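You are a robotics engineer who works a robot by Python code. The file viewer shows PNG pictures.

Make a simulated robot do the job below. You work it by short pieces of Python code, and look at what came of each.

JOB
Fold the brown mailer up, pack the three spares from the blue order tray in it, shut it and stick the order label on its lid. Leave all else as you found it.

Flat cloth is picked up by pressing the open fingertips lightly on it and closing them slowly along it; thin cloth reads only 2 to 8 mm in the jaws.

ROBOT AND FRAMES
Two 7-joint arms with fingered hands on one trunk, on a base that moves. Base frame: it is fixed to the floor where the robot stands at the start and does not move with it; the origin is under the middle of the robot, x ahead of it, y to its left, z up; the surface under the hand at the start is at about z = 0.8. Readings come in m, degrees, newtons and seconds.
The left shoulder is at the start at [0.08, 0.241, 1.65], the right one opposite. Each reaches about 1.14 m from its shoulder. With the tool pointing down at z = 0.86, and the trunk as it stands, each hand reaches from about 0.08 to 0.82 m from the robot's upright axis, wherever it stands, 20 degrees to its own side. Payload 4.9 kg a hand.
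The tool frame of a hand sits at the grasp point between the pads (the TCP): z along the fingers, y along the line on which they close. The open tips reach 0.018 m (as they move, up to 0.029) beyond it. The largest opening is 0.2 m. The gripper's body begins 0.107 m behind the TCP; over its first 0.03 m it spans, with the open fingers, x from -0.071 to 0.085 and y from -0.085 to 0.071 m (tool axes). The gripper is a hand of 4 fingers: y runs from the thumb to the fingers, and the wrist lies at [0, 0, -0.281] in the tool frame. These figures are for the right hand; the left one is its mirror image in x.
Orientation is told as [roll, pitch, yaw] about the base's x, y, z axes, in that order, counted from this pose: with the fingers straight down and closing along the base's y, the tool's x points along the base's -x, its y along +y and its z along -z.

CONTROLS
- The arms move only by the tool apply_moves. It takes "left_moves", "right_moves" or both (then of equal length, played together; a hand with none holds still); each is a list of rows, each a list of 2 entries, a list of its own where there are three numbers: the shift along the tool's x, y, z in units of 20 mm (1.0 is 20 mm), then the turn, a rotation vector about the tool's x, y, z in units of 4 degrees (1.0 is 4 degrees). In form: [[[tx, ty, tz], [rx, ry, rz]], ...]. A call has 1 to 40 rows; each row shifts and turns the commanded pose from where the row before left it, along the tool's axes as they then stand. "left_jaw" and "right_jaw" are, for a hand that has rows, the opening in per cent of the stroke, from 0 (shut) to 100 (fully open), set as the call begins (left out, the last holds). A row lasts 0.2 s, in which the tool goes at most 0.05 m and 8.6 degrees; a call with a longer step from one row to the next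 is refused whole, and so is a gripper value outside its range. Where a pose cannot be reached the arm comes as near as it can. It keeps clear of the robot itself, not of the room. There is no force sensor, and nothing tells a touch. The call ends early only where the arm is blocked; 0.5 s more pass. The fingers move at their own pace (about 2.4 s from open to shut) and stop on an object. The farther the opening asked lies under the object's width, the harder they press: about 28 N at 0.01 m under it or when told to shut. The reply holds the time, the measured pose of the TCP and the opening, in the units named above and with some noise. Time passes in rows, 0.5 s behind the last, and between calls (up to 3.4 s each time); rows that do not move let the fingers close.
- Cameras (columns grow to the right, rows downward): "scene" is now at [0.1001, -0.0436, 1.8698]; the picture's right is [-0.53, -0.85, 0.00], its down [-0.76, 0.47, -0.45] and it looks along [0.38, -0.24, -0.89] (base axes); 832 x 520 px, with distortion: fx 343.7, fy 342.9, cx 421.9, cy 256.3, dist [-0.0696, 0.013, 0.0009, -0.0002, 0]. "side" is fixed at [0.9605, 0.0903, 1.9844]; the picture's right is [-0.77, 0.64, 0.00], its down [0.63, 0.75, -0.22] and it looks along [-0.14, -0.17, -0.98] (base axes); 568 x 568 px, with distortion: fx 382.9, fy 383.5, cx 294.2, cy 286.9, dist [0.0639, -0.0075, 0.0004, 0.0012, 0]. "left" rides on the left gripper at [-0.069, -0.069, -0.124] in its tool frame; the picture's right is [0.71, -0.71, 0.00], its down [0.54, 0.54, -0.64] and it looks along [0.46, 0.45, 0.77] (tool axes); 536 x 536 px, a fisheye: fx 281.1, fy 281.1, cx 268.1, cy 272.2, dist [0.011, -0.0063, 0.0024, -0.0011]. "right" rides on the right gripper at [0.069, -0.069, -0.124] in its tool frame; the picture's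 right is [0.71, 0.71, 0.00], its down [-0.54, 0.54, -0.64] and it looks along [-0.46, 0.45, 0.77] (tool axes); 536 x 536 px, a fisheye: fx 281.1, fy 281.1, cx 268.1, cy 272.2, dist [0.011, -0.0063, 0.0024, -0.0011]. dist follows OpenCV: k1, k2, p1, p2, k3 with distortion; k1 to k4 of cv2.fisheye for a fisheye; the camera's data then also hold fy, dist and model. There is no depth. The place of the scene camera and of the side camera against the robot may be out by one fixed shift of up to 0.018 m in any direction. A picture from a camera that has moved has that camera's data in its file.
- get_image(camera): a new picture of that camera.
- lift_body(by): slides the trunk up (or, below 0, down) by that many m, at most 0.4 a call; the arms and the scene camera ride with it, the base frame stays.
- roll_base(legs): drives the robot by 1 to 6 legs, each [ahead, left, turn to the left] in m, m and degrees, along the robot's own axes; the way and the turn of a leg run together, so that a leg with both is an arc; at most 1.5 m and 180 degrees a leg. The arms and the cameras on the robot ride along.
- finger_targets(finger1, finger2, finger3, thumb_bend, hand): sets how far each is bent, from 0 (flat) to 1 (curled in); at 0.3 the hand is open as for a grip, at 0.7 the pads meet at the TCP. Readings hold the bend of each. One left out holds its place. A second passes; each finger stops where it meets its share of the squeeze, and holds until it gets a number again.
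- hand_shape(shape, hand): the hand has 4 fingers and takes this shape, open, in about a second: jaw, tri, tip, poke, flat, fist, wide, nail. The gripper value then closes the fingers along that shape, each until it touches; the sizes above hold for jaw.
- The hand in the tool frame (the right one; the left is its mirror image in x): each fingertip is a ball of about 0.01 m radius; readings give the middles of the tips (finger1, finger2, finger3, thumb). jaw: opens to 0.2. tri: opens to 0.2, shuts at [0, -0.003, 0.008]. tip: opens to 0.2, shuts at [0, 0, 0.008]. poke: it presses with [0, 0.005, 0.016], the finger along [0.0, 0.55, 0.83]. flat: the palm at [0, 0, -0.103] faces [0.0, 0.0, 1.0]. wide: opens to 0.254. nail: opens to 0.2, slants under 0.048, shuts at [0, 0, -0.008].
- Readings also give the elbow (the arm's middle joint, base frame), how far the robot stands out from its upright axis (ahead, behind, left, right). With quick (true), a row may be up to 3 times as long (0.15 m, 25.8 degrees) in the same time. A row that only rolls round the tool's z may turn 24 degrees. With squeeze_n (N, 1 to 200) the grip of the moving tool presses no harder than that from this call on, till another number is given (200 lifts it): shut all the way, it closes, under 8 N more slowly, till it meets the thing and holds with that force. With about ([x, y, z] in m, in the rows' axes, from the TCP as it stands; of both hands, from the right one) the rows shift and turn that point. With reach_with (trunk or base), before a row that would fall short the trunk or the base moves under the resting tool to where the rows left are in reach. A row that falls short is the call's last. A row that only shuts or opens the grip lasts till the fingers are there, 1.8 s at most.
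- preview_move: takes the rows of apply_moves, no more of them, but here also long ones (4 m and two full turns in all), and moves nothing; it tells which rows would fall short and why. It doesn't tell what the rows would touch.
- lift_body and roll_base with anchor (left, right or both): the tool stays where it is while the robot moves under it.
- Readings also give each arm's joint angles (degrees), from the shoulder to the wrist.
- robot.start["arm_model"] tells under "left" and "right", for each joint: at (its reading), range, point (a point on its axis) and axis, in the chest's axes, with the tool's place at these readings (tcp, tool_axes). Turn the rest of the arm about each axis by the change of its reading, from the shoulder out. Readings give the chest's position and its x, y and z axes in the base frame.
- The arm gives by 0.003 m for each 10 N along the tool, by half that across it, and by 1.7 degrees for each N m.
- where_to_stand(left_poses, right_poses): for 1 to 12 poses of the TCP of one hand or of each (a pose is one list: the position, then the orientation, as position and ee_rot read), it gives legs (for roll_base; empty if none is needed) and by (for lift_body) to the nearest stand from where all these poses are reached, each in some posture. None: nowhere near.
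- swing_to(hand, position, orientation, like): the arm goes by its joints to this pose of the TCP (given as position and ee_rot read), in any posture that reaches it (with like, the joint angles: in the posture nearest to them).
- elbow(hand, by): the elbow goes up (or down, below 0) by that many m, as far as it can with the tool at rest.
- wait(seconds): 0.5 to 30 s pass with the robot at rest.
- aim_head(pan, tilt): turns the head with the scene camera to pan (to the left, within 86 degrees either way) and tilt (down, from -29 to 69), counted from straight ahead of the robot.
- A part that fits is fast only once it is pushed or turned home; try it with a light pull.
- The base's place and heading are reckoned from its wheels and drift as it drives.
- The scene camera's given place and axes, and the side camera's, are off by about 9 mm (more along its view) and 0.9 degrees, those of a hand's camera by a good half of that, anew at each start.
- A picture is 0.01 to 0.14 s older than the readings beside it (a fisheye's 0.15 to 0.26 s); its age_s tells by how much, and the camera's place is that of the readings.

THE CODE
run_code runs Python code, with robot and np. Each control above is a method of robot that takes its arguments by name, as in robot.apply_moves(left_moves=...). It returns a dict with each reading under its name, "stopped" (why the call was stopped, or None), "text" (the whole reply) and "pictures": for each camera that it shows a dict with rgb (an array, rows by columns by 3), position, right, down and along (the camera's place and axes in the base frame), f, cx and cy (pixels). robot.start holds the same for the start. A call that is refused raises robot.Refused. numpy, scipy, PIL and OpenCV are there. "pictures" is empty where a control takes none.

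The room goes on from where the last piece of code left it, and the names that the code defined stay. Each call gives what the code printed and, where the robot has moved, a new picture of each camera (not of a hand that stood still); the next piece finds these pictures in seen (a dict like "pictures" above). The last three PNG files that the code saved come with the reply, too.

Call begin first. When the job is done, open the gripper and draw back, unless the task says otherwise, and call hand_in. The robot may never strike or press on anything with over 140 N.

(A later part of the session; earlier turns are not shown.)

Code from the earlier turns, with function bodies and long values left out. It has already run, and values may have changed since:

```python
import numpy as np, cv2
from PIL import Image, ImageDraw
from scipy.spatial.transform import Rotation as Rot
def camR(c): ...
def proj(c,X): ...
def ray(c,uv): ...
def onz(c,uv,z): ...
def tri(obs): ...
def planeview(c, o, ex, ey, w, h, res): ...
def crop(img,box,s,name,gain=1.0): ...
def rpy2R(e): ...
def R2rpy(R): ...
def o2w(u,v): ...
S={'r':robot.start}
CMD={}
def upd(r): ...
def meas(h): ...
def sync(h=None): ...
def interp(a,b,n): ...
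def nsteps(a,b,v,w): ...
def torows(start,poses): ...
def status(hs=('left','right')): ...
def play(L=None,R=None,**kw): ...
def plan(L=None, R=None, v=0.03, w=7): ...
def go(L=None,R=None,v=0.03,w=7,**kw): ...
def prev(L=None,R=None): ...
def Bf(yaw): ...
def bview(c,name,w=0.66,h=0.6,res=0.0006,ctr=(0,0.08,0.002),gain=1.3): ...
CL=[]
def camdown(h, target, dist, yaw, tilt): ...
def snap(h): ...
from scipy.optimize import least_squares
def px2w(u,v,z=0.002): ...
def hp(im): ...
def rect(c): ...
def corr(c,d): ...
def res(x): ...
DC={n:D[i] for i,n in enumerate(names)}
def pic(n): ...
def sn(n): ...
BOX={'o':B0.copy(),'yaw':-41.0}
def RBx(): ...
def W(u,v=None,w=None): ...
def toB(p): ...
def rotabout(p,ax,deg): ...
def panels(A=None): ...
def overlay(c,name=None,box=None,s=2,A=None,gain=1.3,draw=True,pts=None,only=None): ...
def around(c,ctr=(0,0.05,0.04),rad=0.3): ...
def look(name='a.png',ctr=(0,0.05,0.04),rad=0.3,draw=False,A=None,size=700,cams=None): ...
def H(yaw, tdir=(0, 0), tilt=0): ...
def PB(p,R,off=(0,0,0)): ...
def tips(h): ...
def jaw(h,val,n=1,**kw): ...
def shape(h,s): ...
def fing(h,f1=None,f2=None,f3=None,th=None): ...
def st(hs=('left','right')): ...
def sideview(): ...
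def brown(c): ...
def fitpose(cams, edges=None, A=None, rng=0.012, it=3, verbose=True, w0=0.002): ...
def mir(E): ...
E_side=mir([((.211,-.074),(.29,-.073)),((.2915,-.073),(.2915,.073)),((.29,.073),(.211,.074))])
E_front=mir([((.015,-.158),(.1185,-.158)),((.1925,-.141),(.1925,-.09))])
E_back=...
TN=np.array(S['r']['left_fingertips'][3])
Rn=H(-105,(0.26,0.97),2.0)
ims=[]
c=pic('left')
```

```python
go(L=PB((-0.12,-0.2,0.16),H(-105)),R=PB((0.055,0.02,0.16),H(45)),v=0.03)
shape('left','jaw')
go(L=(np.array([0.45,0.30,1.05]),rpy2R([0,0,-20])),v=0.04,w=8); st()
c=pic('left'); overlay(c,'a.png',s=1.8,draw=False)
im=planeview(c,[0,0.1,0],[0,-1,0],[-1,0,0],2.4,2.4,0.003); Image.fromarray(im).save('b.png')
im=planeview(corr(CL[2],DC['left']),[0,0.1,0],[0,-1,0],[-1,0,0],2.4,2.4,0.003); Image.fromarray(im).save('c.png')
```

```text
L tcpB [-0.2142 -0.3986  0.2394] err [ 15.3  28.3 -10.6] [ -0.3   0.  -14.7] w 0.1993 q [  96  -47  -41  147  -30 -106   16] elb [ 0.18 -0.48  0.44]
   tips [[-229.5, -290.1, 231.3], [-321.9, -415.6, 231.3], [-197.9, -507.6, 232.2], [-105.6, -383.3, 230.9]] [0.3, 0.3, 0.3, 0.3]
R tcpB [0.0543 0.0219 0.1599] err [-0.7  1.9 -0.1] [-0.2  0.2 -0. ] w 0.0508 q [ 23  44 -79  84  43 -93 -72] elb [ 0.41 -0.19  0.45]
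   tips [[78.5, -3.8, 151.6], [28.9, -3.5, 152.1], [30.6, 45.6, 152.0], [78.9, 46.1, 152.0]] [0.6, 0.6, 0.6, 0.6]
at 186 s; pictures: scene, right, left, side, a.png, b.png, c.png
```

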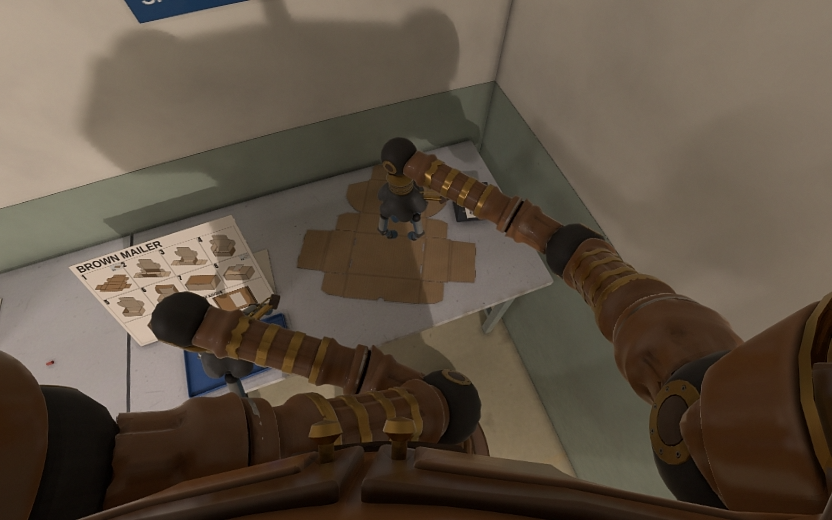

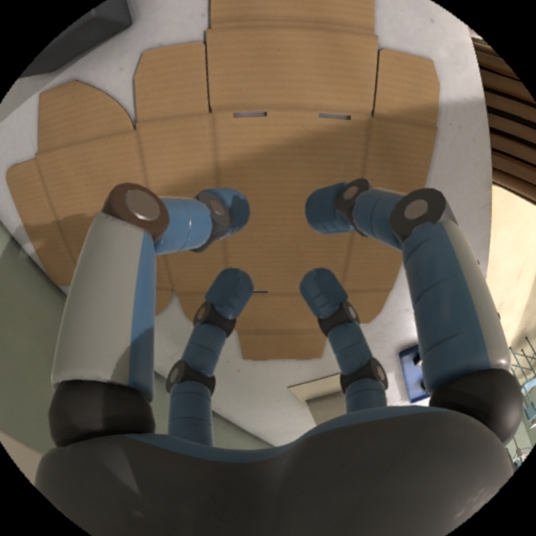

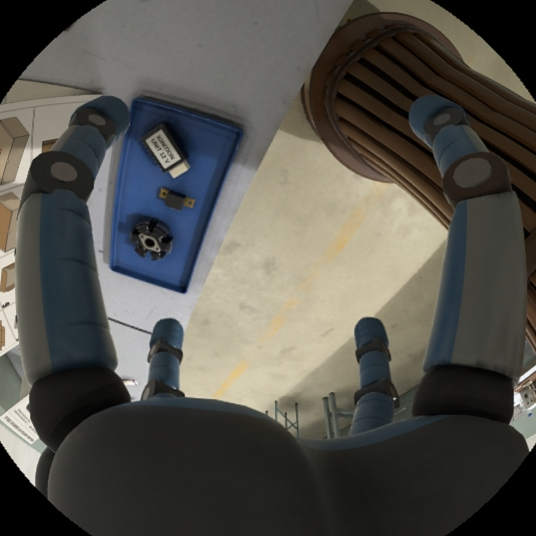

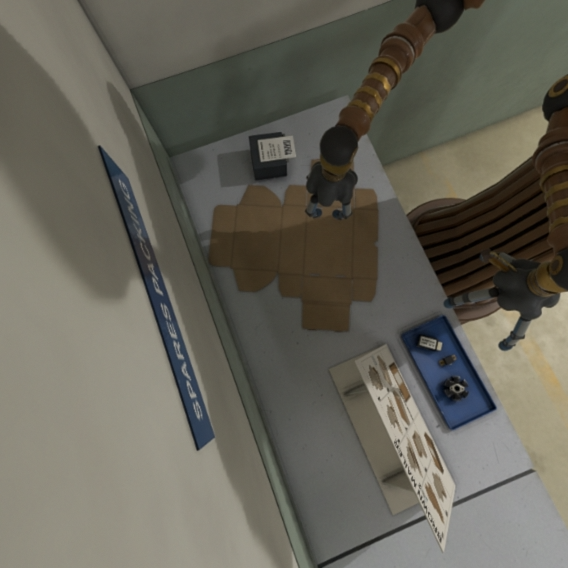

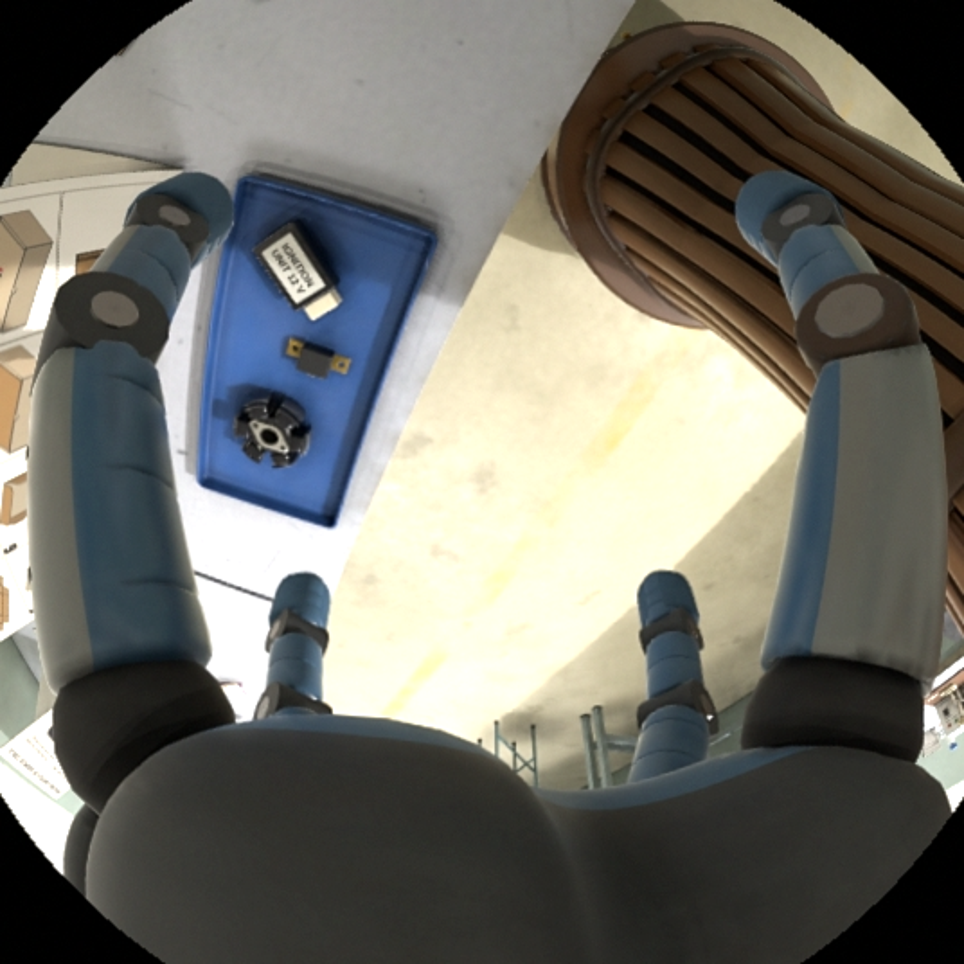

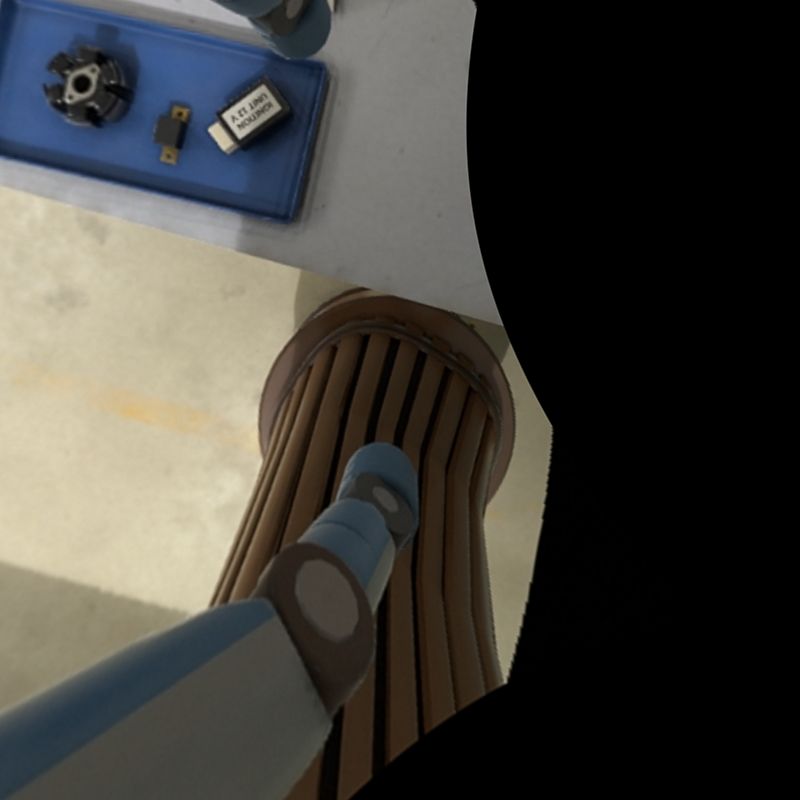

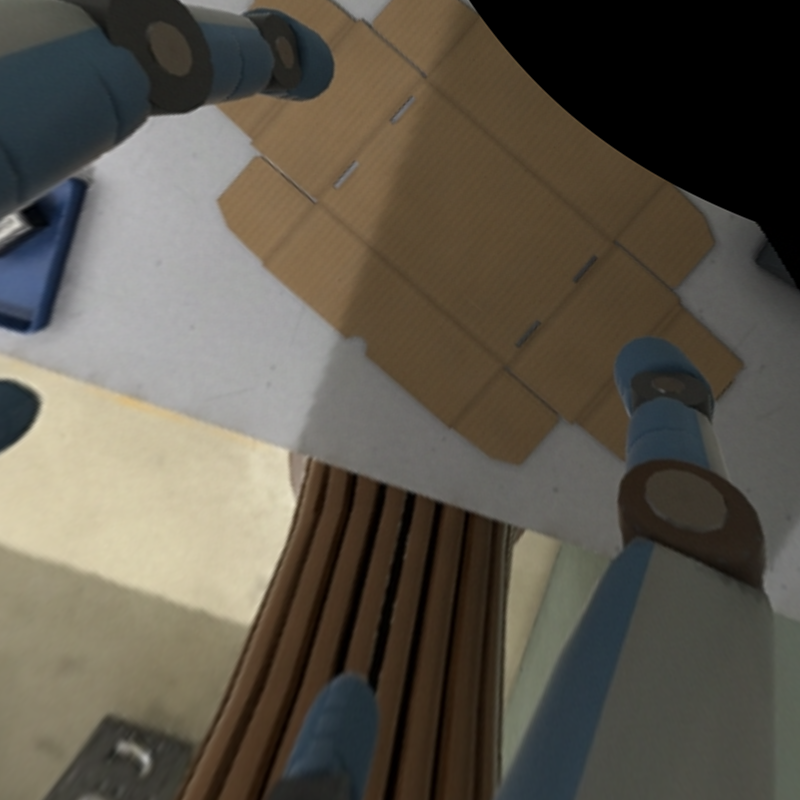

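```python
mot2 = r'''
def play(L=None,R=None,tol=0.014,**kw):
    n=max(len(L or []),len(R or []))
    if L: L=list(L)+[L[-1]]*(n-len(L))
    if R: R=list(R)+[R[-1]]*(n-len(R))
    for i in range(0,n,40):
        a=dict(kw)
        if L: a['left_moves']=torows(CMD['left'],L[i:i+40])
        if R: a['right_moves']=torows(CMD['right'],R[i:i+40])
        r=upd(robot.apply_moves(**a))
        if L: CMD['left']=L[i:i+40][-1]
        if R: CMD['right']=R[i:i+40][-1]
        bad=bool(r['stopped'])
        for h,X in (('left',L),('right',R)):
            if X:
                p,Q=meas(h)
                if np.linalg.norm(p-CMD[h][0])>tol or np.degrees(Rot.from_matrix(Q.T@CMD[h][1]).magnitude())>5: bad=True
        extra=[l for l in r['text'].split('\n') if ':' not in l or 'short' in l or 'block' in l]
        if extra: print('NOTE',extra)
        if bad:
            print('STOPPED',r['stopped']); st()
            if L: sync('left')
            if R: sync('right')
            raise RuntimeError('stopped')
    return r
def swing(h,pose,like=None):
    a=dict(hand=h,position=[float(x) for x in pose[0]],orientation=[float(x) for x in R2rpy(pose[1])])
    if like is not None: a['like']=[float(x) for x in like]
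    r=upd(robot.swing_to(**a)); 
    if r['stopped']: print('STOPPED',r['stopped']); sync(h)
    else: CMD[h]=pose
    return r
TA=np.array([np.cos(np.radians(-17.9)),np.sin(np.radians(-17.9)),0]); TBv=np.array([-TA[1],TA[0],0])
def ab(p): return np.array([np.dot(p,TA),np.dot(p,TBv),p[2]])
def AB(a,b,z): return a*TA+b*TBv+np.array([0,0,z])
'''
open('m2.py','w').write(mot2); exec(mot2)
print(S['r']['text'][:300]); sync()
x,y,hd=S['r']['robot x, y, heading']; print(ab(np.array([x,y,0])))
d=AB(-0.18,0.15,0)[:2]-np.array([x,y]); h=np.radians(hd)
leg=[d[0]*np.cos(h)+d[1]*np.sin(h),-d[0]*np.sin(h)+d[1]*np.cos(h),0]; print(leg)
r=upd(robot.roll_base(legs=[leg,[0,0,-23-hd]])); print(r['stopped'],r['robot x, y, heading']); sync()
swing('left',(AB(0.42,0.30,1.05),rpy2R([0,0,-110])),like=[-20,30,50,95,-20,-95,0]); st()
```

```text
t: 186.3
left_position: [0.4602, 0.2695, 1.0394]
left_ee_rot: [0.1, 0.3, -34.7]
left_width: 0.1993
left_shape: jaw
left_bend: [0.3, 0.3, 0.3, 0.3]
left_fingertips: [[-0.1096, -0.0008, 0.0075], [0.0009, 0.109, 0.0083], [0.1101, -0.0001, 0.0078], [0.0008, -0.1097, 0.0083]]
left_joint angles: [96.1, -4
[-0.00245915  0.1735447   0.        ]
[np.float64(-0.16263857696332512), np.float64(-0.07499200066459547), 0]
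None [-0.122, 0.1967, -23.0]
L tcpB [-0.1526 -0.2978  0.2486] err [ 0.8  0.3 -1.4] [-0.3  0.3  0.4] w 0.1993 q [-65  57  99 112 -56 -95 -44] elb [ 0.22 -0.49  0.52]
   tips [[-51.8, -254.8, 240.3], [-197.0, -198.3, 239.9], [-253.5, -341.9, 241.6], [-109.5, -398.7, 240.7]] [0.3, 0.3, 0.3, 0.3]
R tcpB [ 0.0186 -0.1599  0.1598] err [ 0.5  0.9 -0.8] [0. 0. 0.] w 0.0508 q [ 23  44 -80  84  43 -93 -72] elb [ 0.41 -0.29  0.46]
   tips [[47.5, -180.1, 151.5], [-1.1, -190.0, 152.0], [-9.5, -141.5, 151.9], [37.7, -131.2, 151.9]] [0.6, 0.6, 0.6, 0.6]
at 203 s; pictures: scene, right, left, side
```

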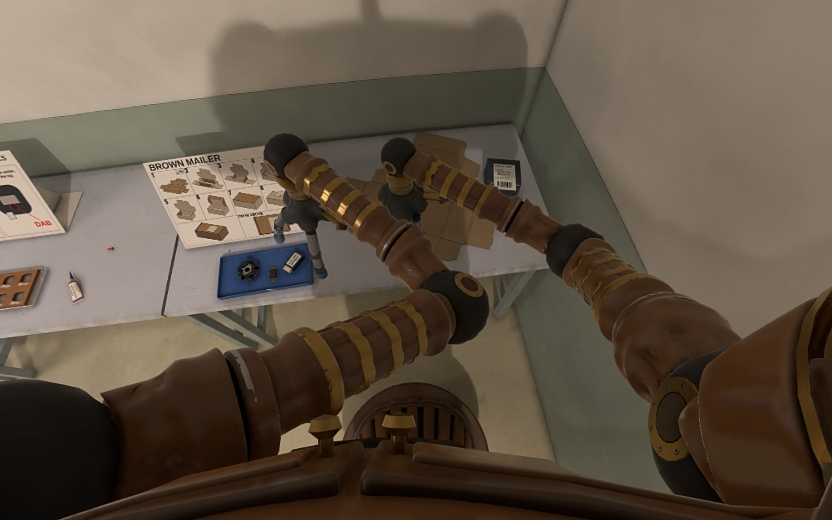

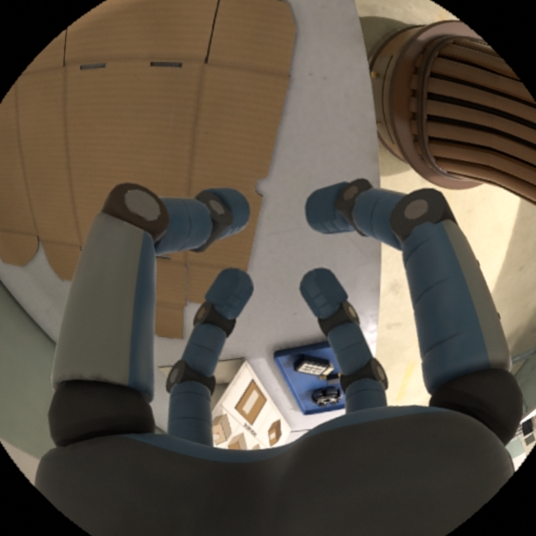

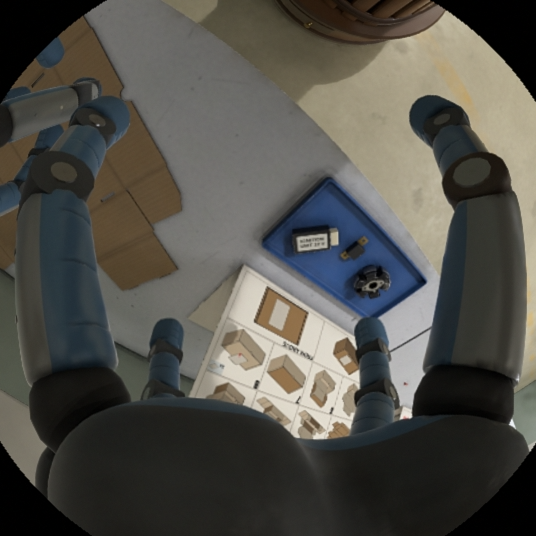

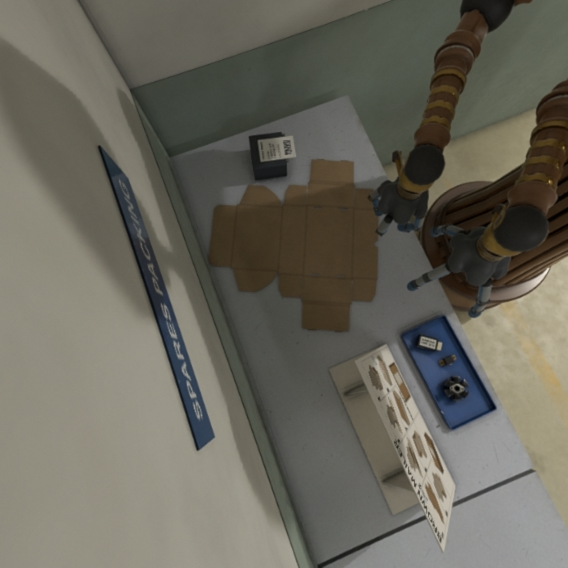

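```python
kin = r'''
AM=robot.start['arm_model']
def chestT():
    r=S['r']; T=np.eye(4); A=np.array(r['chest axes']).T; u,s,vt=np.linalg.svd(A); T[:3,:3]=u@vt; T[:3,3]=r['chest position']; return T
def fk(h,q,C=None):
    m=AM[h]; T=chestT() if C is None else C; pts=[]
    for i in range(7):
        pts.append(T[:3,:3]@np.array(m['point'][i])+T[:3,3])
        ax=np.array(m['axis'][i]); T=T@rotabout(m['point'][i],ax/np.linalg.norm(ax),q[i]-m['at'][i])
    return T[:3,:3]@np.array(m['tcp'])+T[:3,3], T[:3,:3]@np.array(m['tool_axes']).T, pts
def ik(h,pose,q0,wq=(1,0.3,1,0,0.3,0.1,0.05)):
    rg=np.array(AM[h]['range'],float); C=chestT()
    def f(q):
        p,R,_=fk(h,q,C)
        return np.concatenate([(p-pose[0])*1000,np.degrees(Rot.from_matrix(R.T@pose[1]).as_rotvec())*3,(q-np.array(q0))*np.array(wq)*0.03])
    s=least_squares(f,np.clip(q0,rg[:,0]+3,rg[:,1]-3),bounds=(rg[:,0]+2,rg[:,1]-2))
    return s.x,np.linalg.norm(s.fun[:6])
def natural(h,pose,q1=15):
    best=None
    for q7 in (-110,0,110):
        q,e=ik(h,pose,[q1,25,-40,90,15,-85,q7],wq=(1,0.2,0.2,0,0.3,0.1,0))
        sc=e*10+abs(q[6])*0.01+abs(q[4])*0.02
        if best is None or sc<best[0]: best=(sc,q,e)
    return best[1],best[2]
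def nswing(h,pose,q1=15):
    q,e=natural(h,pose,q1); print(h,'ik',np.round(q),round(e,2),'elbow ab',np.round(ab(fk(h,q)[2][3]),2)); return swing(h,pose,like=q)
'''
open('k.py','w').write(kin); exec(kin)
for h in ('left','right'):
    p,R,pts=fk(h,S['r'][h+'_joint angles']); print(p-meas(h)[0],np.degrees(Rot.from_matrix(R.T@meas(h)[1]).magnitude()),pts[3]-S['r'][h+'_elbow'])
nswing('left',(AB(0.40,0.28,1.03),rpy2R([0,0,-110])),q1=20); st()
print(BOX)
cl,cr,cs_,cd=pic('left'),pic('right'),pic('scene'),pic('side')
keep=dict(BOX)
for c in (cd,cl,cr,cs_):
    BOX.update(keep); fitpose([c],E_side+E_front+E_back,rng=0.012,it=3,verbose=False)
BOX.update(keep)
ims=[]
for c in (cl,cr,cd):
    im=planeview(c,AB(0.42,0.1,0.8),-TBv,-TA,1.0,0.24,0.0008).copy(); cv2.line(im,(0,int(150+0.062/0.0008)),(1250,int(150+0.062/0.0008)),(255,0,0),1); ims.append(im)
Image.fromarray(np.vstack(ims)).save('a.png')
```

```text
[-0.00165005  0.00365559  0.00290459] 0.26146065462874885 [0.00228864 0.00461921 0.00135798]
[-0.00208842  0.00357696  0.00204017] 0.23294110671237042 [-0.00010441  0.0024569  -0.00151508]
left ik [  57.   29.  -82.  112.   31. -113.   41.] 0.01 elbow ab [0.1  0.53 1.18]
Traceback (most recent call last):
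  File "code27", line 32, in <module>
    nswing('left',(AB(0.40,0.28,1.03),rpy2R([0,0,-110])),q1=20); st()
    ~~~~~~^^^^^^^^^^^^^^^^^^^^^^^^^^^^^^^^^^^^^^^^^^^^^^^^^^^^^
Refused: it found no way there; nothing moved
at 203 s; pictures: scene, side
```

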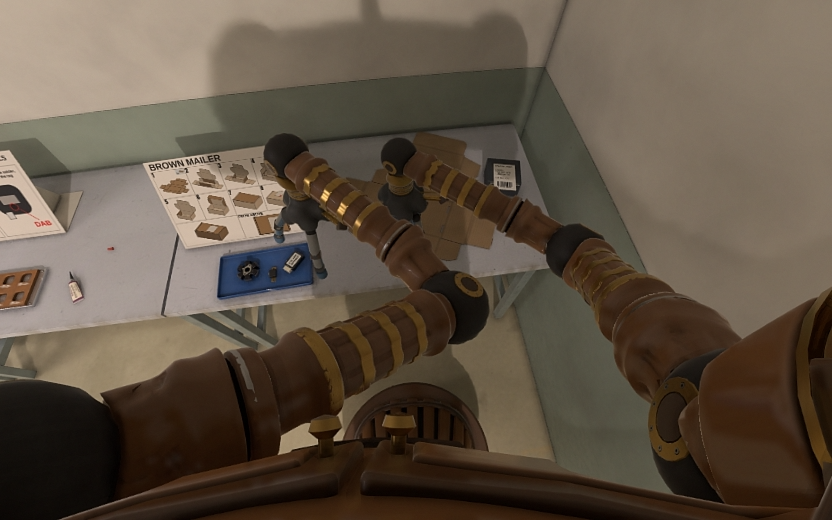

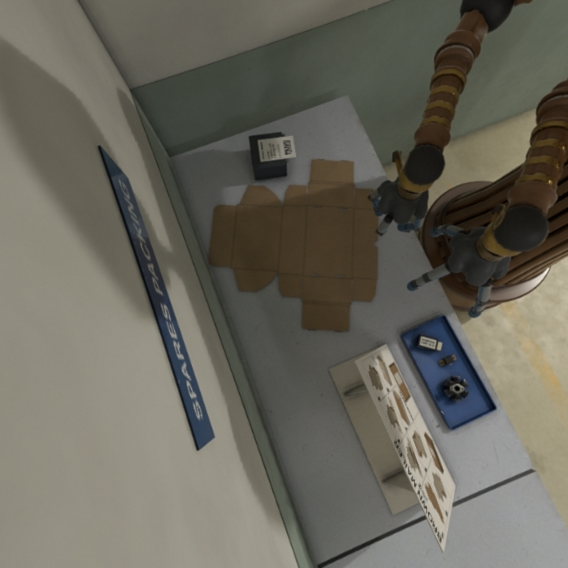

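```python
def HT(yaw,tdir=(0,0),tilt=0):
    R=rpy2R([0,0,-17.9+yaw])
    if tilt:
        d=tdir[0]*TA+tdir[1]*TBv; d/=np.linalg.norm(d); R=Rot.from_rotvec(np.radians(tilt)*np.cross([0,0,-1.],d)).as_matrix()@R
    return R
t=(AB(0.42,0.33,1.02),HT(-90,(1,0),30))
go(L=t,v=0.04,w=8)
nswing('left',(AB(0.40,0.33,1.0),HT(-90,(1,0),25)),q1=20); st()
print(BOX)
cl,cr,cs_,cd=pic('left'),pic('right'),pic('scene'),pic('side')
keep=dict(BOX)
for c in (cd,cl,cr,cs_):
    BOX.update(keep); fitpose([c],E_side+E_front+E_back,rng=0.012,it=3,verbose=False)
BOX.update(keep)
ims=[]
for c in (cl,cr,cd):
    im=planeview(c,AB(0.42,0.1,0.8),-TBv,-TA,1.0,0.24,0.0008).copy(); cv2.line(im,(0,int(150+0.062/0.0008)),(1250,int(150+0.062/0.0008)),(255,0,0),1); ims.append(im)
Image.fromarray(np.vstack(ims)).save('a.png')
```

```text
left ik [ 20. -10. -21. 124.  -5. -89.   3.] 0.0 elbow ab [-0.11  0.36  1.12]
L tcpB [-0.1736 -0.3299  0.1994] err [-1.7 -0.9 -0.6] [-0.   0.1 -0.2] w 0.1993 q [ 20 -11 -20 125  -5 -89   3] elb [ 0.03 -0.81  0.32]
   tips [[-75.4, -281.3, 192.1], [-217.7, -237.6, 237.9], [-274.7, -373.6, 192.5], [-133.8, -417.2, 145.5]] [0.3, 0.3, 0.3, 0.3]
R tcpB [ 0.0177 -0.1591  0.1592] err [-0.3  1.6 -1.4] [-0.1 -0.1 -0. ] w 0.0508 q [ 23  44 -79  84  43 -93 -72] elb [ 0.41 -0.3   0.46]
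   tips [[46.7, -179.4, 151.0], [-1.9, -189.3, 151.4], [-10.3, -140.8, 151.2], [36.9, -130.5, 151.3]] [0.6, 0.6, 0.6, 0.6]
{'o': array([ 0.60452423, -0.15939663,  0.8       ]), 'yaw': np.float64(-43.15059147069596)}
{'o': array([ 0.60647714, -0.16113065,  0.8       ]), 'yaw': np.float64(-43.56116558739044)}
{'o': array([ 0.60332561, -0.15801371,  0.8       ]), 'yaw': np.float64(-42.92581178659749)}
{'o': array([ 0.60449821, -0.16055794,  0.8       ]), 'yaw': np.float64(-43.06967223783592)}
{'o': array([ 0.60718998, -0.15817861,  0.8       ]), 'yaw': np.float64(-43.052344676703314)}
at 212 s; pictures: scene, left, side, a.png
```

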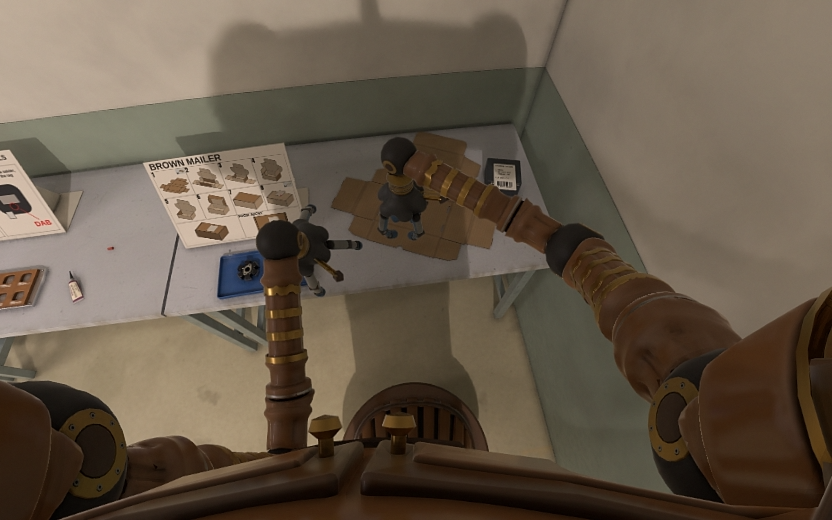

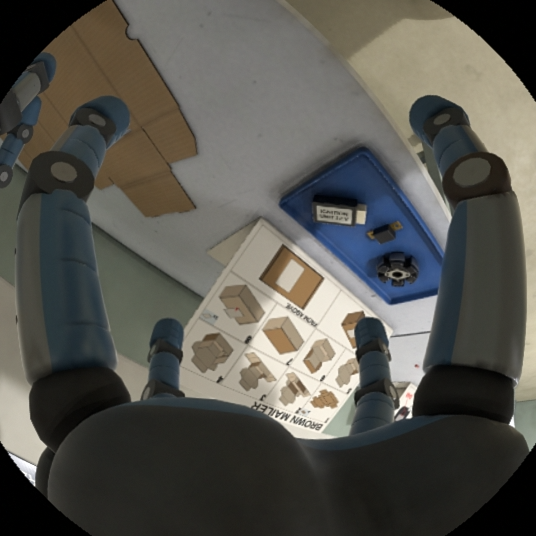

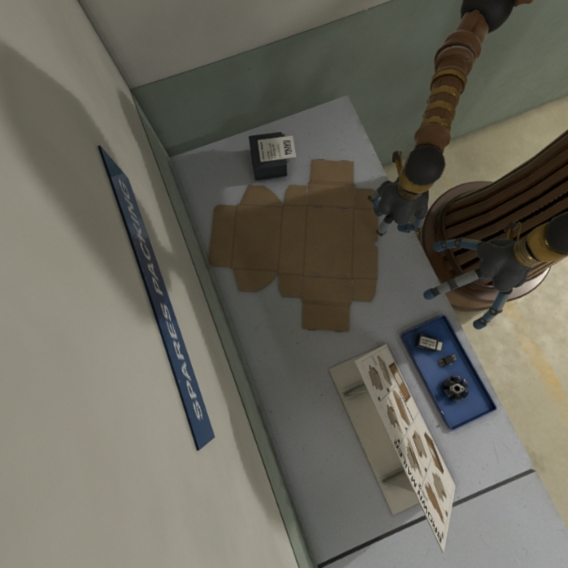

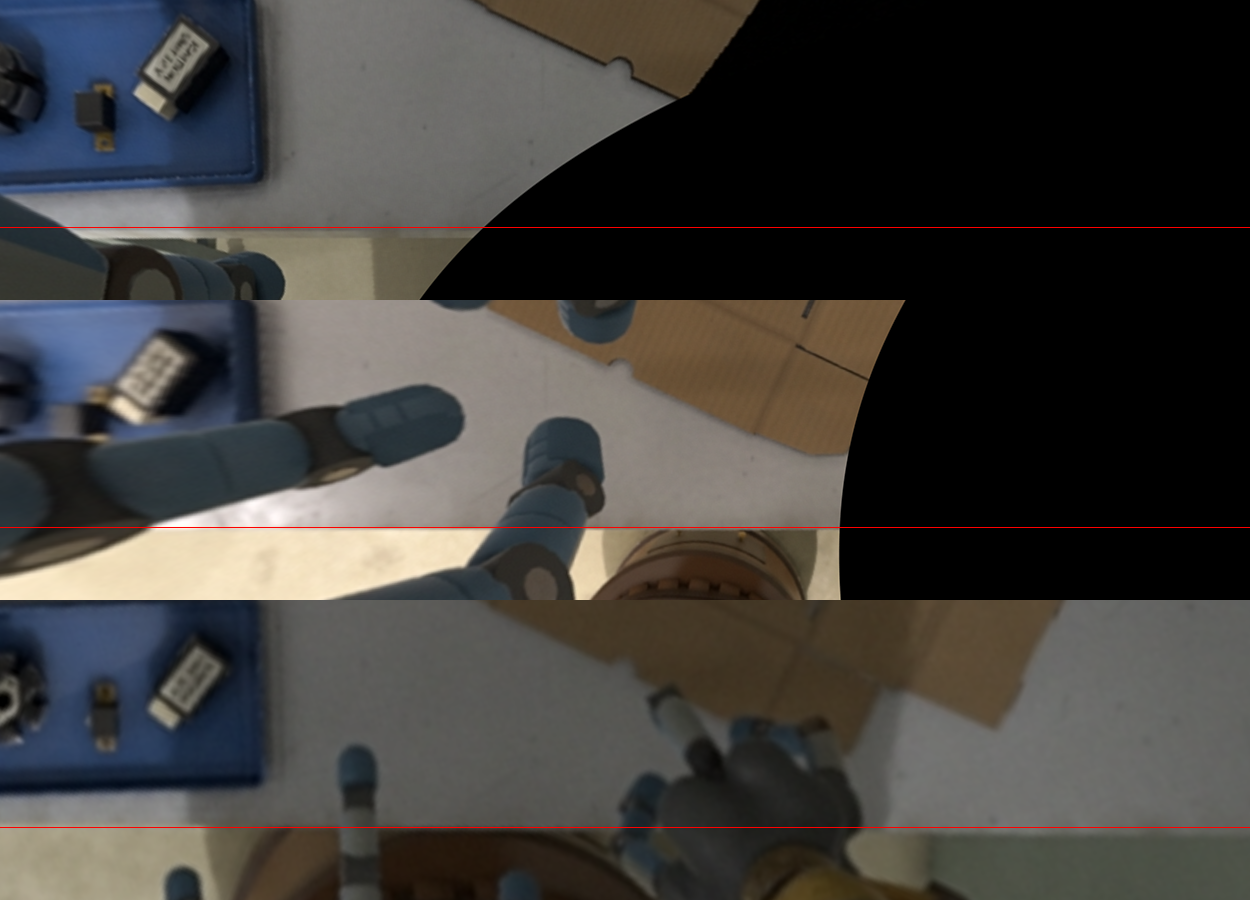

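```python
BOX['o']=np.array([0.6045,-0.1596,0.8]); BOX['yaw']=-43.05
jaw('right',50,5)
def drag(h,newo,newyaw,v=0.012,w=2.5):
    o0,y0=BOX['o'].copy(),BOX['yaw']; p0,R0_=CMD[h]; n=int(max(np.linalg.norm(newo-o0)/v,abs(newyaw-y0)/w))+1; path=[]
    for i in range(1,n+1):
        Q=Rot.from_euler('z',(newyaw-y0)*i/n,degrees=True).as_matrix(); path.append((o0+(newo-o0)*i/n+Q@(p0-o0),Q@R0_))
    play(**{h[0].upper():path}); BOX['o']=np.array(newo,float); BOX['yaw']=newyaw
go(R=[PB((0.02,-0.06,0.05),H(45))],v=0.03)
go(R=PB((0.02,-0.06,0.020),H(45)),v=0.006); st(['right'])
drag('right',AB(0.54,0.035,0.8),-36); st(['right'])
keep=dict(BOX); fitpose([pic('side')],E_side+E_front+E_back,rng=0.025,it=3); print(keep)
look(rad=0.36,draw=True)
```

```text
R tcpB [ 0.0173 -0.0603  0.0224] err [-2.7 -0.3  2.4] [-0.2  0.1  0.2] w 0.1006 q [  5  47 -70  41  47 -70 -80] elb [ 0.32 -0.3   0.47]
   tips [[59.9, -102.2, 14.3], [-25.0, -103.2, 15.0], [-25.4, -18.0, 13.9], [59.6, -18.3, 14.0]] [0.5, 0.5, 0.5, 0.5]
R tcpB [ 0.0181 -0.0586  0.0216] err [-1.9  1.4  1.6] [ 0.4  0.1 -0.3] w 0.1014 q [ 23  38 -80  67  38 -77 -77] elb [ 0.34 -0.3   0.42]
   tips [[61.2, -103.0, 11.8], [-24.5, -101.0, 12.8], [-24.7, -15.1, 14.1], [60.7, -16.9, 13.6]] [0.49, 0.5, 0.5, 0.5]
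6 [-5.3  0. ] -0.25 res 5.21
7 [-10.9   0. ] -2.45 res 0.86
11 [-18.3   0. ] -2.49 res 0.54
{'o': array([ 0.54557739, -0.10536807,  0.8       ]), 'yaw': np.float64(-41.19079721804325)}
{'o': array([ 0.52461846, -0.13266677,  0.8       ]), 'yaw': -36}
at 219 s; pictures: scene, right, side, a.png
```

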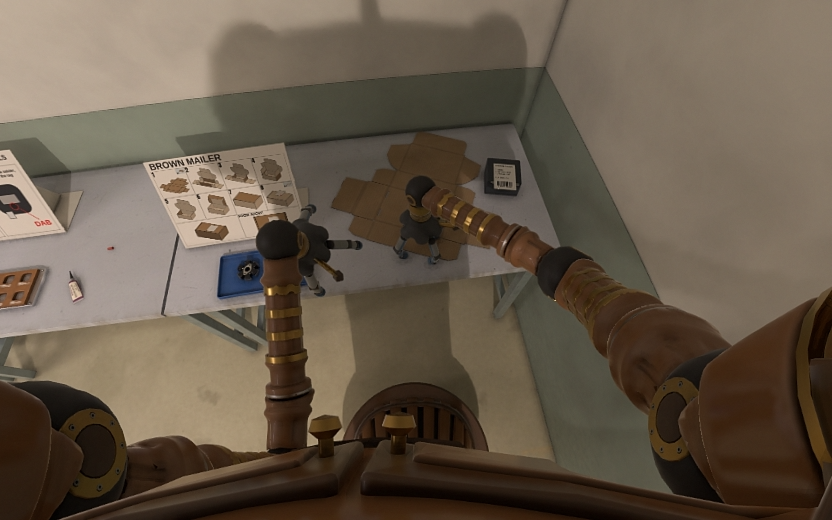

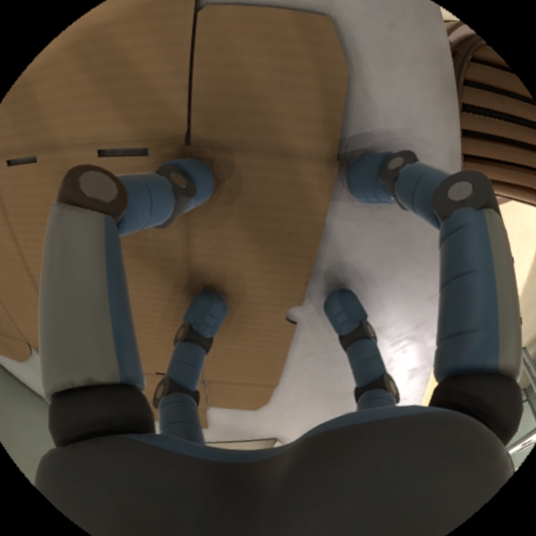

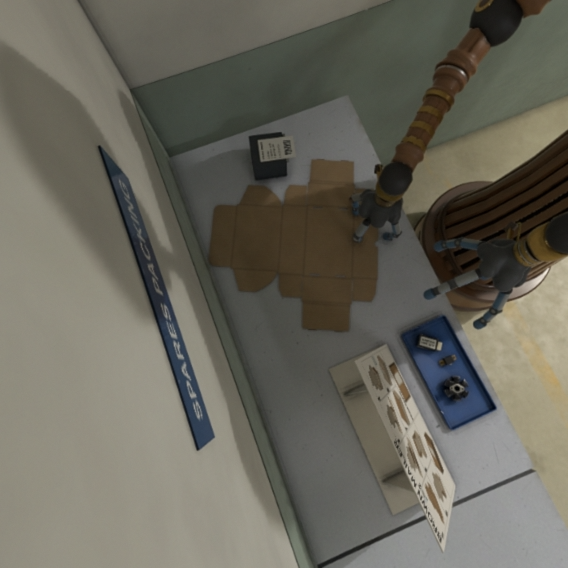

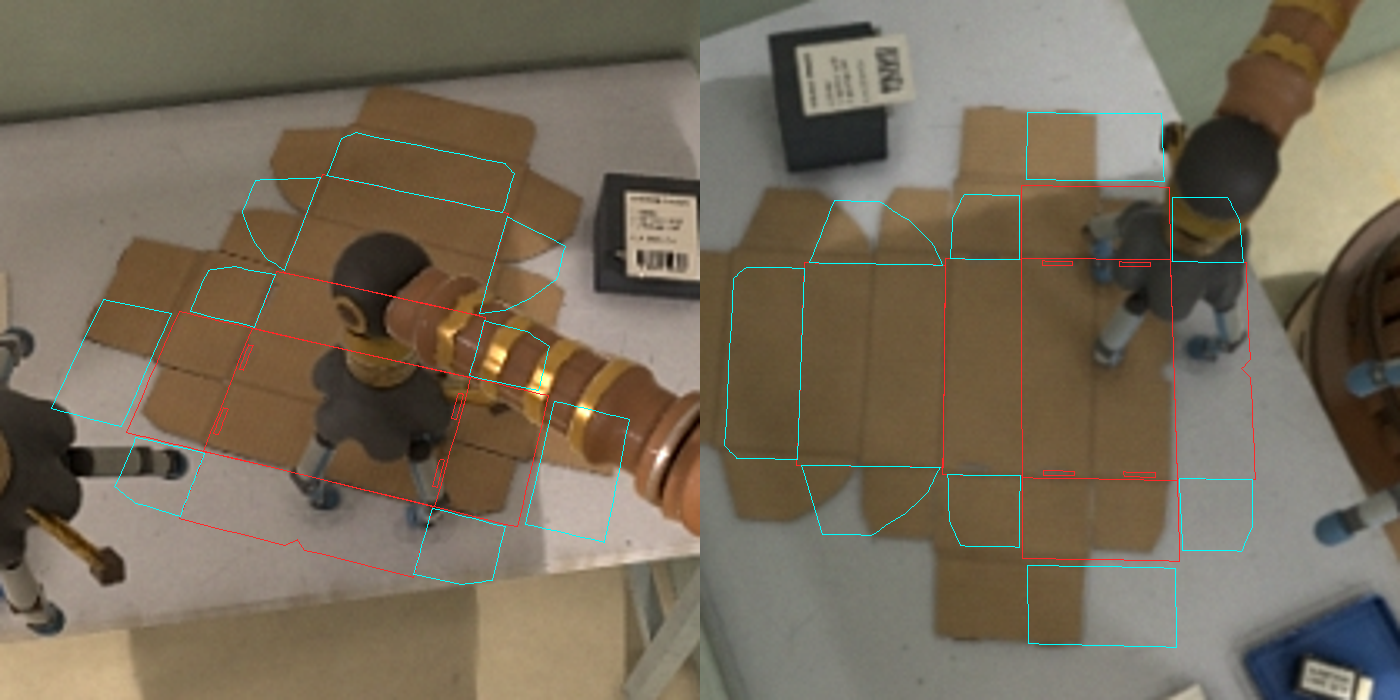

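```python
BOX['o']=np.array([0.6045,-0.1596,0.8]); BOX['yaw']=-43.05
go(R=(CMD['right'][0]+[0,0,0.05],CMD['right'][1]))
fitpose([pic('side'),pic('scene')],E_side+E_front+E_back,rng=0.012,it=2)
shape('right','wide'); upd(robot.wait(seconds=0.7)); print(S['r']['right_fingertips'])
go(R=[PB((0.0,-0.025,0.03),H(45))],v=0.03); st(['right'])
for z in [0.008,0.004,0.001,-0.002]:
    go(R=PB((0.0,-0.025,z),H(45)),v=0.005); print(z,np.round(toB(meas('right')[0]),4),np.round(tips('right')[:,2],4))
st(['right'])
o0=BOX['o'].copy(); drag('right',BOX['o']-0.015*TA,BOX['yaw'],v=0.005); st(['right'])
keep=dict(BOX); BOX['o']=(o0+BOX['o'])/2; fitpose([pic('side'),pic('right')],E_side+E_front+E_back,rng=0.015,it=3); print(keep,o0)
```

```text
254 [-0.9  1.2] -0.13 res 1.19
254 [-0.2  0.2] -0.03 res 1.2
{'o': array([ 0.60624828, -0.1597636 ,  0.8       ]), 'yaw': np.float64(-43.20962052303012)}
[[0.1376, 0.0001, -0.0096], [-0.0007, 0.1375, -0.0088], [-0.1381, -0.0001, -0.008], [0.0004, -0.1369, -0.0114]]
NOTE ['right hand out of reach, approached as far as the arm can: row 5 (row 5: the arm is stretched; short by 0.004 m and 0.0 degrees)']
R tcpB [-0.0029 -0.0267  0.0294] err [-2.9 -1.7 -0.6] [ 0.1 -0.2  0.2] w 0.2542 q [-11  55 -62  11  56 -61 -93] elb [ 0.21 -0.31  0.53]
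   tips [[94.7, -123.7, 39.2], [-100.3, -123.8, 37.7], [-100.9, 70.7, 37.2], [93.8, 70.2, 41.3]] [0.11, 0.11, 0.11, 0.0]
NOTE ['right hand out of reach, approached as far as the arm can: row 2 (row 2: the arm is stretched; short by 0.005 m and 0.0 degrees)']
STOPPED None
L tcpB [-0.1727 -0.3319  0.2006] err [-2.  -1.1  0.6] [-0.   0.1 -0.3] w 0.1993 q [ 20 -11 -20 125  -5 -89   3] elb [ 0.03 -0.81  0.32]
   tips [[-74.4, -283.3, 193.3], [-216.7, -239.5, 239.1], [-273.8, -375.5, 193.7], [-132.9, -419.2, 146.7]] [0.3, 0.3, 0.3, 0.3]
R tcpB [-0.0016 -0.0263  0.0255] err [-1.6 -1.3 17.5] [ 0.1 -0.1  0.2] w 0.2542 q [ -9  55 -66  15  58 -62 -90] elb [ 0.22 -0.31  0.52]
   tips [[95.9, -123.3, 35.1], [-99.0, -123.4, 33.8], [-99.6, 71.1, 33.5], [95.1, 70.6, 37.4]] [0.11, 0.11, 0.11, 0.0]
Traceback (most recent call last):
  File "code30", line 8, in <module>
    go(R=PB((0.0,-0.025,z),H(45)),v=0.005); print(z,np.round(toB(meas('right')[0]),4),np.round(tips('right')[:,2],4))
    ~~^^^^^^^^^^^^^^^^^^^^^^^^^^^^^^^^^^^^
RuntimeError: stopped
at 225 s; pictures: scene, right, side
```

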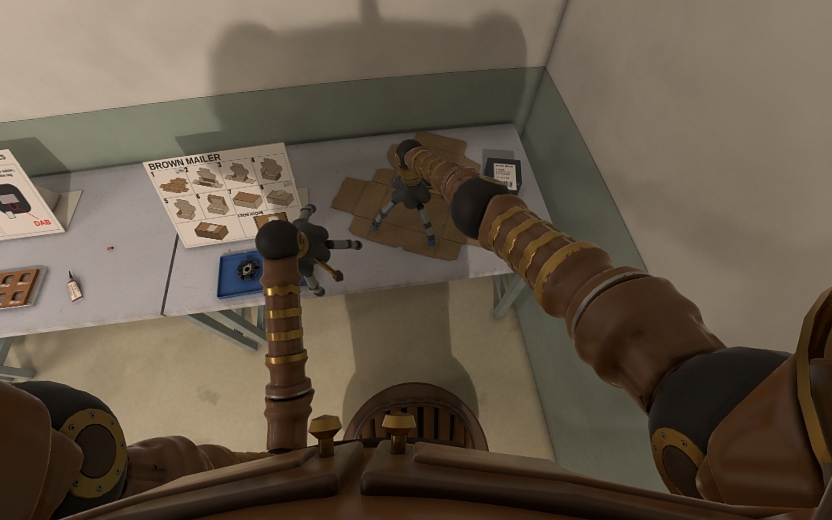

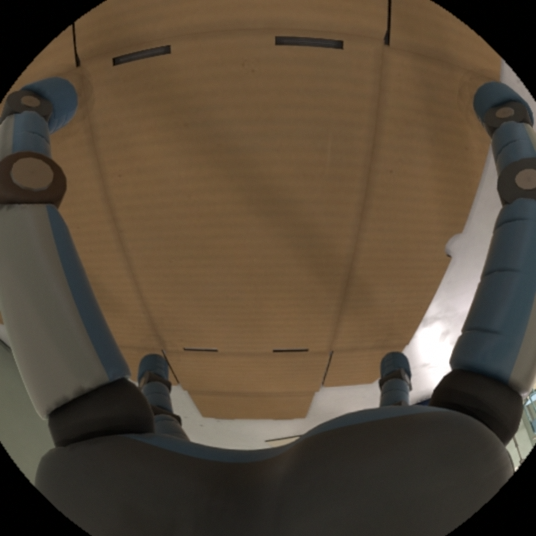

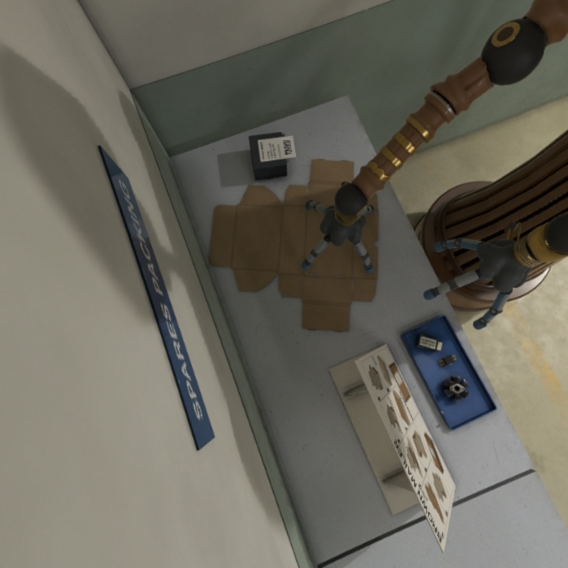

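```python
upd(robot.lift_body(by=-0.10,anchor='both')); print(S['r']['stopped'],S['r']['chest position']); sync()
go(R=[PB((0.0,-0.025,0.02),H(45))],v=0.03); st(['right'])
for z in [0.008,0.004,0.001,-0.002]:
    go(R=PB((0.0,-0.025,z),H(45)),v=0.005); print(z,np.round(toB(meas('right')[0]),4),np.round(tips('right')[:,2],4))
st(['right'])
o0=BOX['o'].copy(); drag('right',BOX['o']-0.015*TA,BOX['yaw'],v=0.005); st(['right'])
keep=dict(BOX); BOX['o']=(o0+BOX['o'])/2; fitpose([pic('side'),pic('scene')],E_side+E_front+E_back,rng=0.015,it=3); print(keep,o0)
```

```text
None [-0.1153, 0.1945, 1.4683]
R tcpB [ 0.0006 -0.0251  0.0215] err [ 0.6 -0.1  1.5] [-0.1  0.2  0.2] w 0.2542 q [  9  53 -72  49  51 -78 -77] elb [ 0.33 -0.26  0.41]
   tips [[98.2, -122.1, 30.9], [-96.7, -122.2, 30.8], [-97.3, 72.2, 29.7], [97.4, 71.7, 32.4]] [0.11, 0.11, 0.11, 0.0]
0.008 [ 0.0007 -0.0252  0.0086] [0.018  0.0179 0.0168 0.0195]
0.004 [-0.0007 -0.0252  0.0043] [0.0137 0.0136 0.0125 0.0152]
0.001 [ 0.0011 -0.0237  0.0038] [0.0125 0.0131 0.0118 0.0147]
-0.002 [ 0.001  -0.0237  0.0012] [0.0113 0.0113 0.0094 0.0119]
R tcpB [ 0.001  -0.0237  0.0012] err [1.  1.3 3.2] [-0.1  0.3  0.2] w 0.2542 q [  7  53 -71  45  51 -76 -78] elb [ 0.32 -0.27  0.41]
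   tips [[100.1, -121.3, 11.3], [-97.1, -122.4, 11.3], [-96.9, 73.7, 9.4], [97.8, 73.2, 11.9]] [0.1, 0.1, 0.11, 0.0]
R tcpB [-0.0005 -0.0245  0.0017] err [-0.5  0.5  3.7] [-0.2  0.2 -0.1] w 0.2537 q [  9  51 -72  50  50 -78 -76] elb [ 0.33 -0.26  0.4 ]
   tips [[98.1, -121.3, 10.7], [-96.5, -120.8, 10.3], [-98.8, 74.4, 11.7], [96.7, 71.9, 12.4]] [0.11, 0.12, 0.1, 0.0]
251 [-1.9  2.3] -0.03 res 1.29
250 [-0.1  0.2] 0.06 res 1.3
251 [-0.  0.] 0.03 res 1.32
{'o': array([ 0.6023468 , -0.15764178,  0.8       ]), 'yaw': np.float64(-43.153429741522444)}
{'o': array([ 0.59197436, -0.15515325,  0.8       ]), 'yaw': np.float64(-43.20962052303012)} [ 0.60624828 -0.1597636   0.8       ]
at 232 s; pictures: scene, right, side
```

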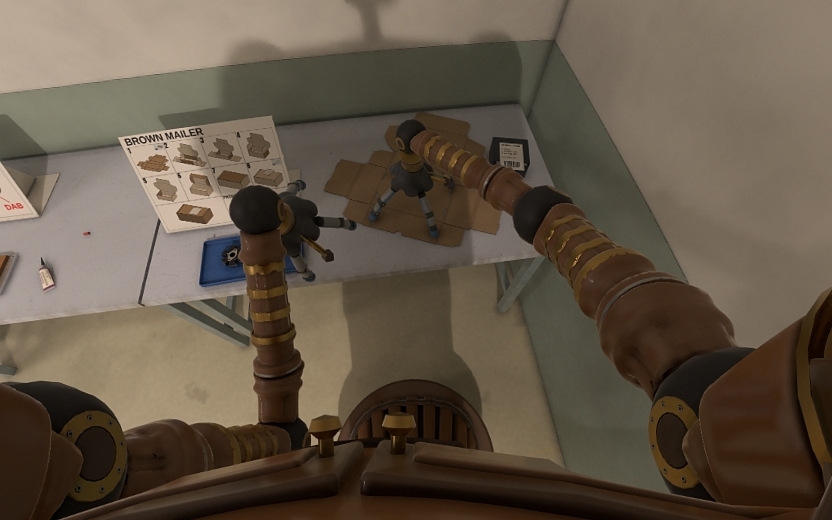

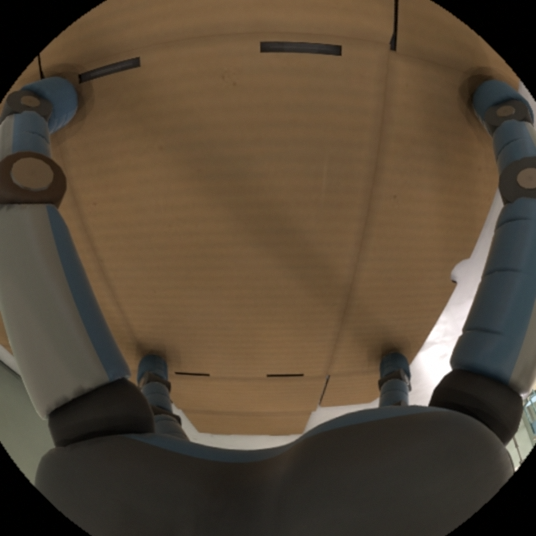

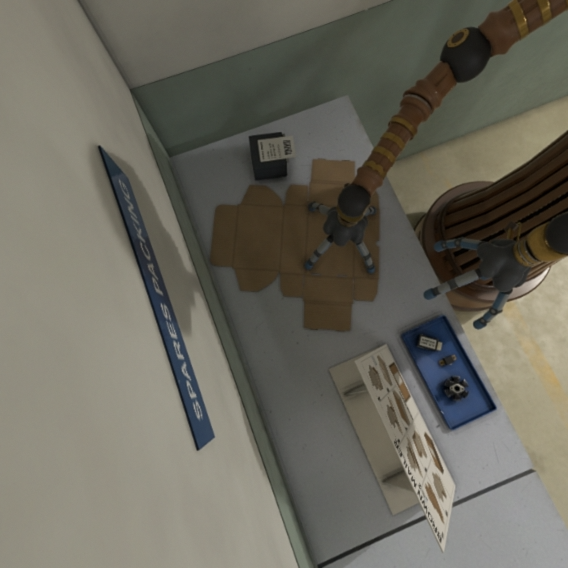

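```python
go(R=PB((0.10,-0.10,0.12),H(45)),v=0.03)
def rollto(a,b,hd=None,**kw):
    x,y,h0=S['r']['robot x, y, heading']; d=AB(a,b,0)[:2]-np.array([x,y]); h=np.radians(h0)
    legs=[[float(d[0]*np.cos(h)+d[1]*np.sin(h)),float(-d[0]*np.sin(h)+d[1]*np.cos(h)),0]]
    if hd is not None: legs.append([0,0,hd-h0])
    r=upd(robot.roll_base(legs=legs,**kw)); print('base',r['stopped'],r['robot x, y, heading'],ab(np.array(r['robot x, y, heading']))[:2]); sync()
go(L=PB((-0.2,-0.15,0.12),H(-45)),v=0.04,w=8)
rollto(-0.07,0.15,anchor='both')
shape('right','jaw'); fing('right',0,0,0,0.3); fing('left',0,0.3,0,0); upd(robot.wait(seconds=1))
print(S['r']['left_fingertips'],S['r']['right_fingertips'])
go(L=PB((-0.172,0.02,0.09),H(-45)),R=PB((0.172,0.01,0.12),H(45)),v=0.03); st()
cl,cr=pic('left'),pic('right')
fitpose([cl,cr,pic('side')],E_side+E_front+E_back,rng=0.01,it=2)
Image.fromarray(np.hstack([overlay(cl,s=1.5),overlay(cr,s=1.5)])).save('b.png')
```

```text
base None [-0.02, 0.1614, -23.3] [-0.06863925  0.1474402 ]
[[-0.1396, -0.0002, -0.0096], [0.0009, 0.109, 0.0083], [0.1404, -0.0004, -0.0103], [-0.0004, -0.142, -0.0125]] [[0.1392, -0.0006, -0.0099], [-0.0002, 0.1384, -0.0093], [-0.1392, -0.0001, -0.0098], [0.0004, -0.1092, 0.0077]]
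L tcpB [-0.1715  0.0198  0.0928] err [ 0.5 -0.2  2.8] [-0.2  0.1 -0. ] w 0.1843 q [ 12  41 -42  67  26 -99  52] elb [-0.2  -0.4   0.35]
   tips [[-72.5, 118.4, 101.9], [-249.1, 96.3, 84.3], [-270.5, -79.6, 103.6], [-70.9, -80.3, 105.5]] [0.03, 0.3, 0.05, 0.0]
R tcpB [0.1722 0.0097 0.1185] err [ 0.2 -0.3 -1.5] [-0.2  0.1  0.2] w 0.1629 q [ 51  48 -87  99  49 -98 -71] elb [ 0.53 -0.21  0.37]
   tips [[271.4, -88.0, 128.6], [74.5, -88.3, 128.3], [73.6, 107.9, 128.1], [249.5, 86.8, 110.4]] [0.08, 0.1, 0.1, 0.0]
254 [ 1.4 -0.5] 0.02 res 1.08
255 [ 0.4 -0. ] 0.0 res 1.14
{'o': array([ 0.60075401, -0.1586472 ,  0.8       ]), 'yaw': np.float64(-43.13352817037984)}
at 247 s; pictures: scene, right, left, side, b.png
```

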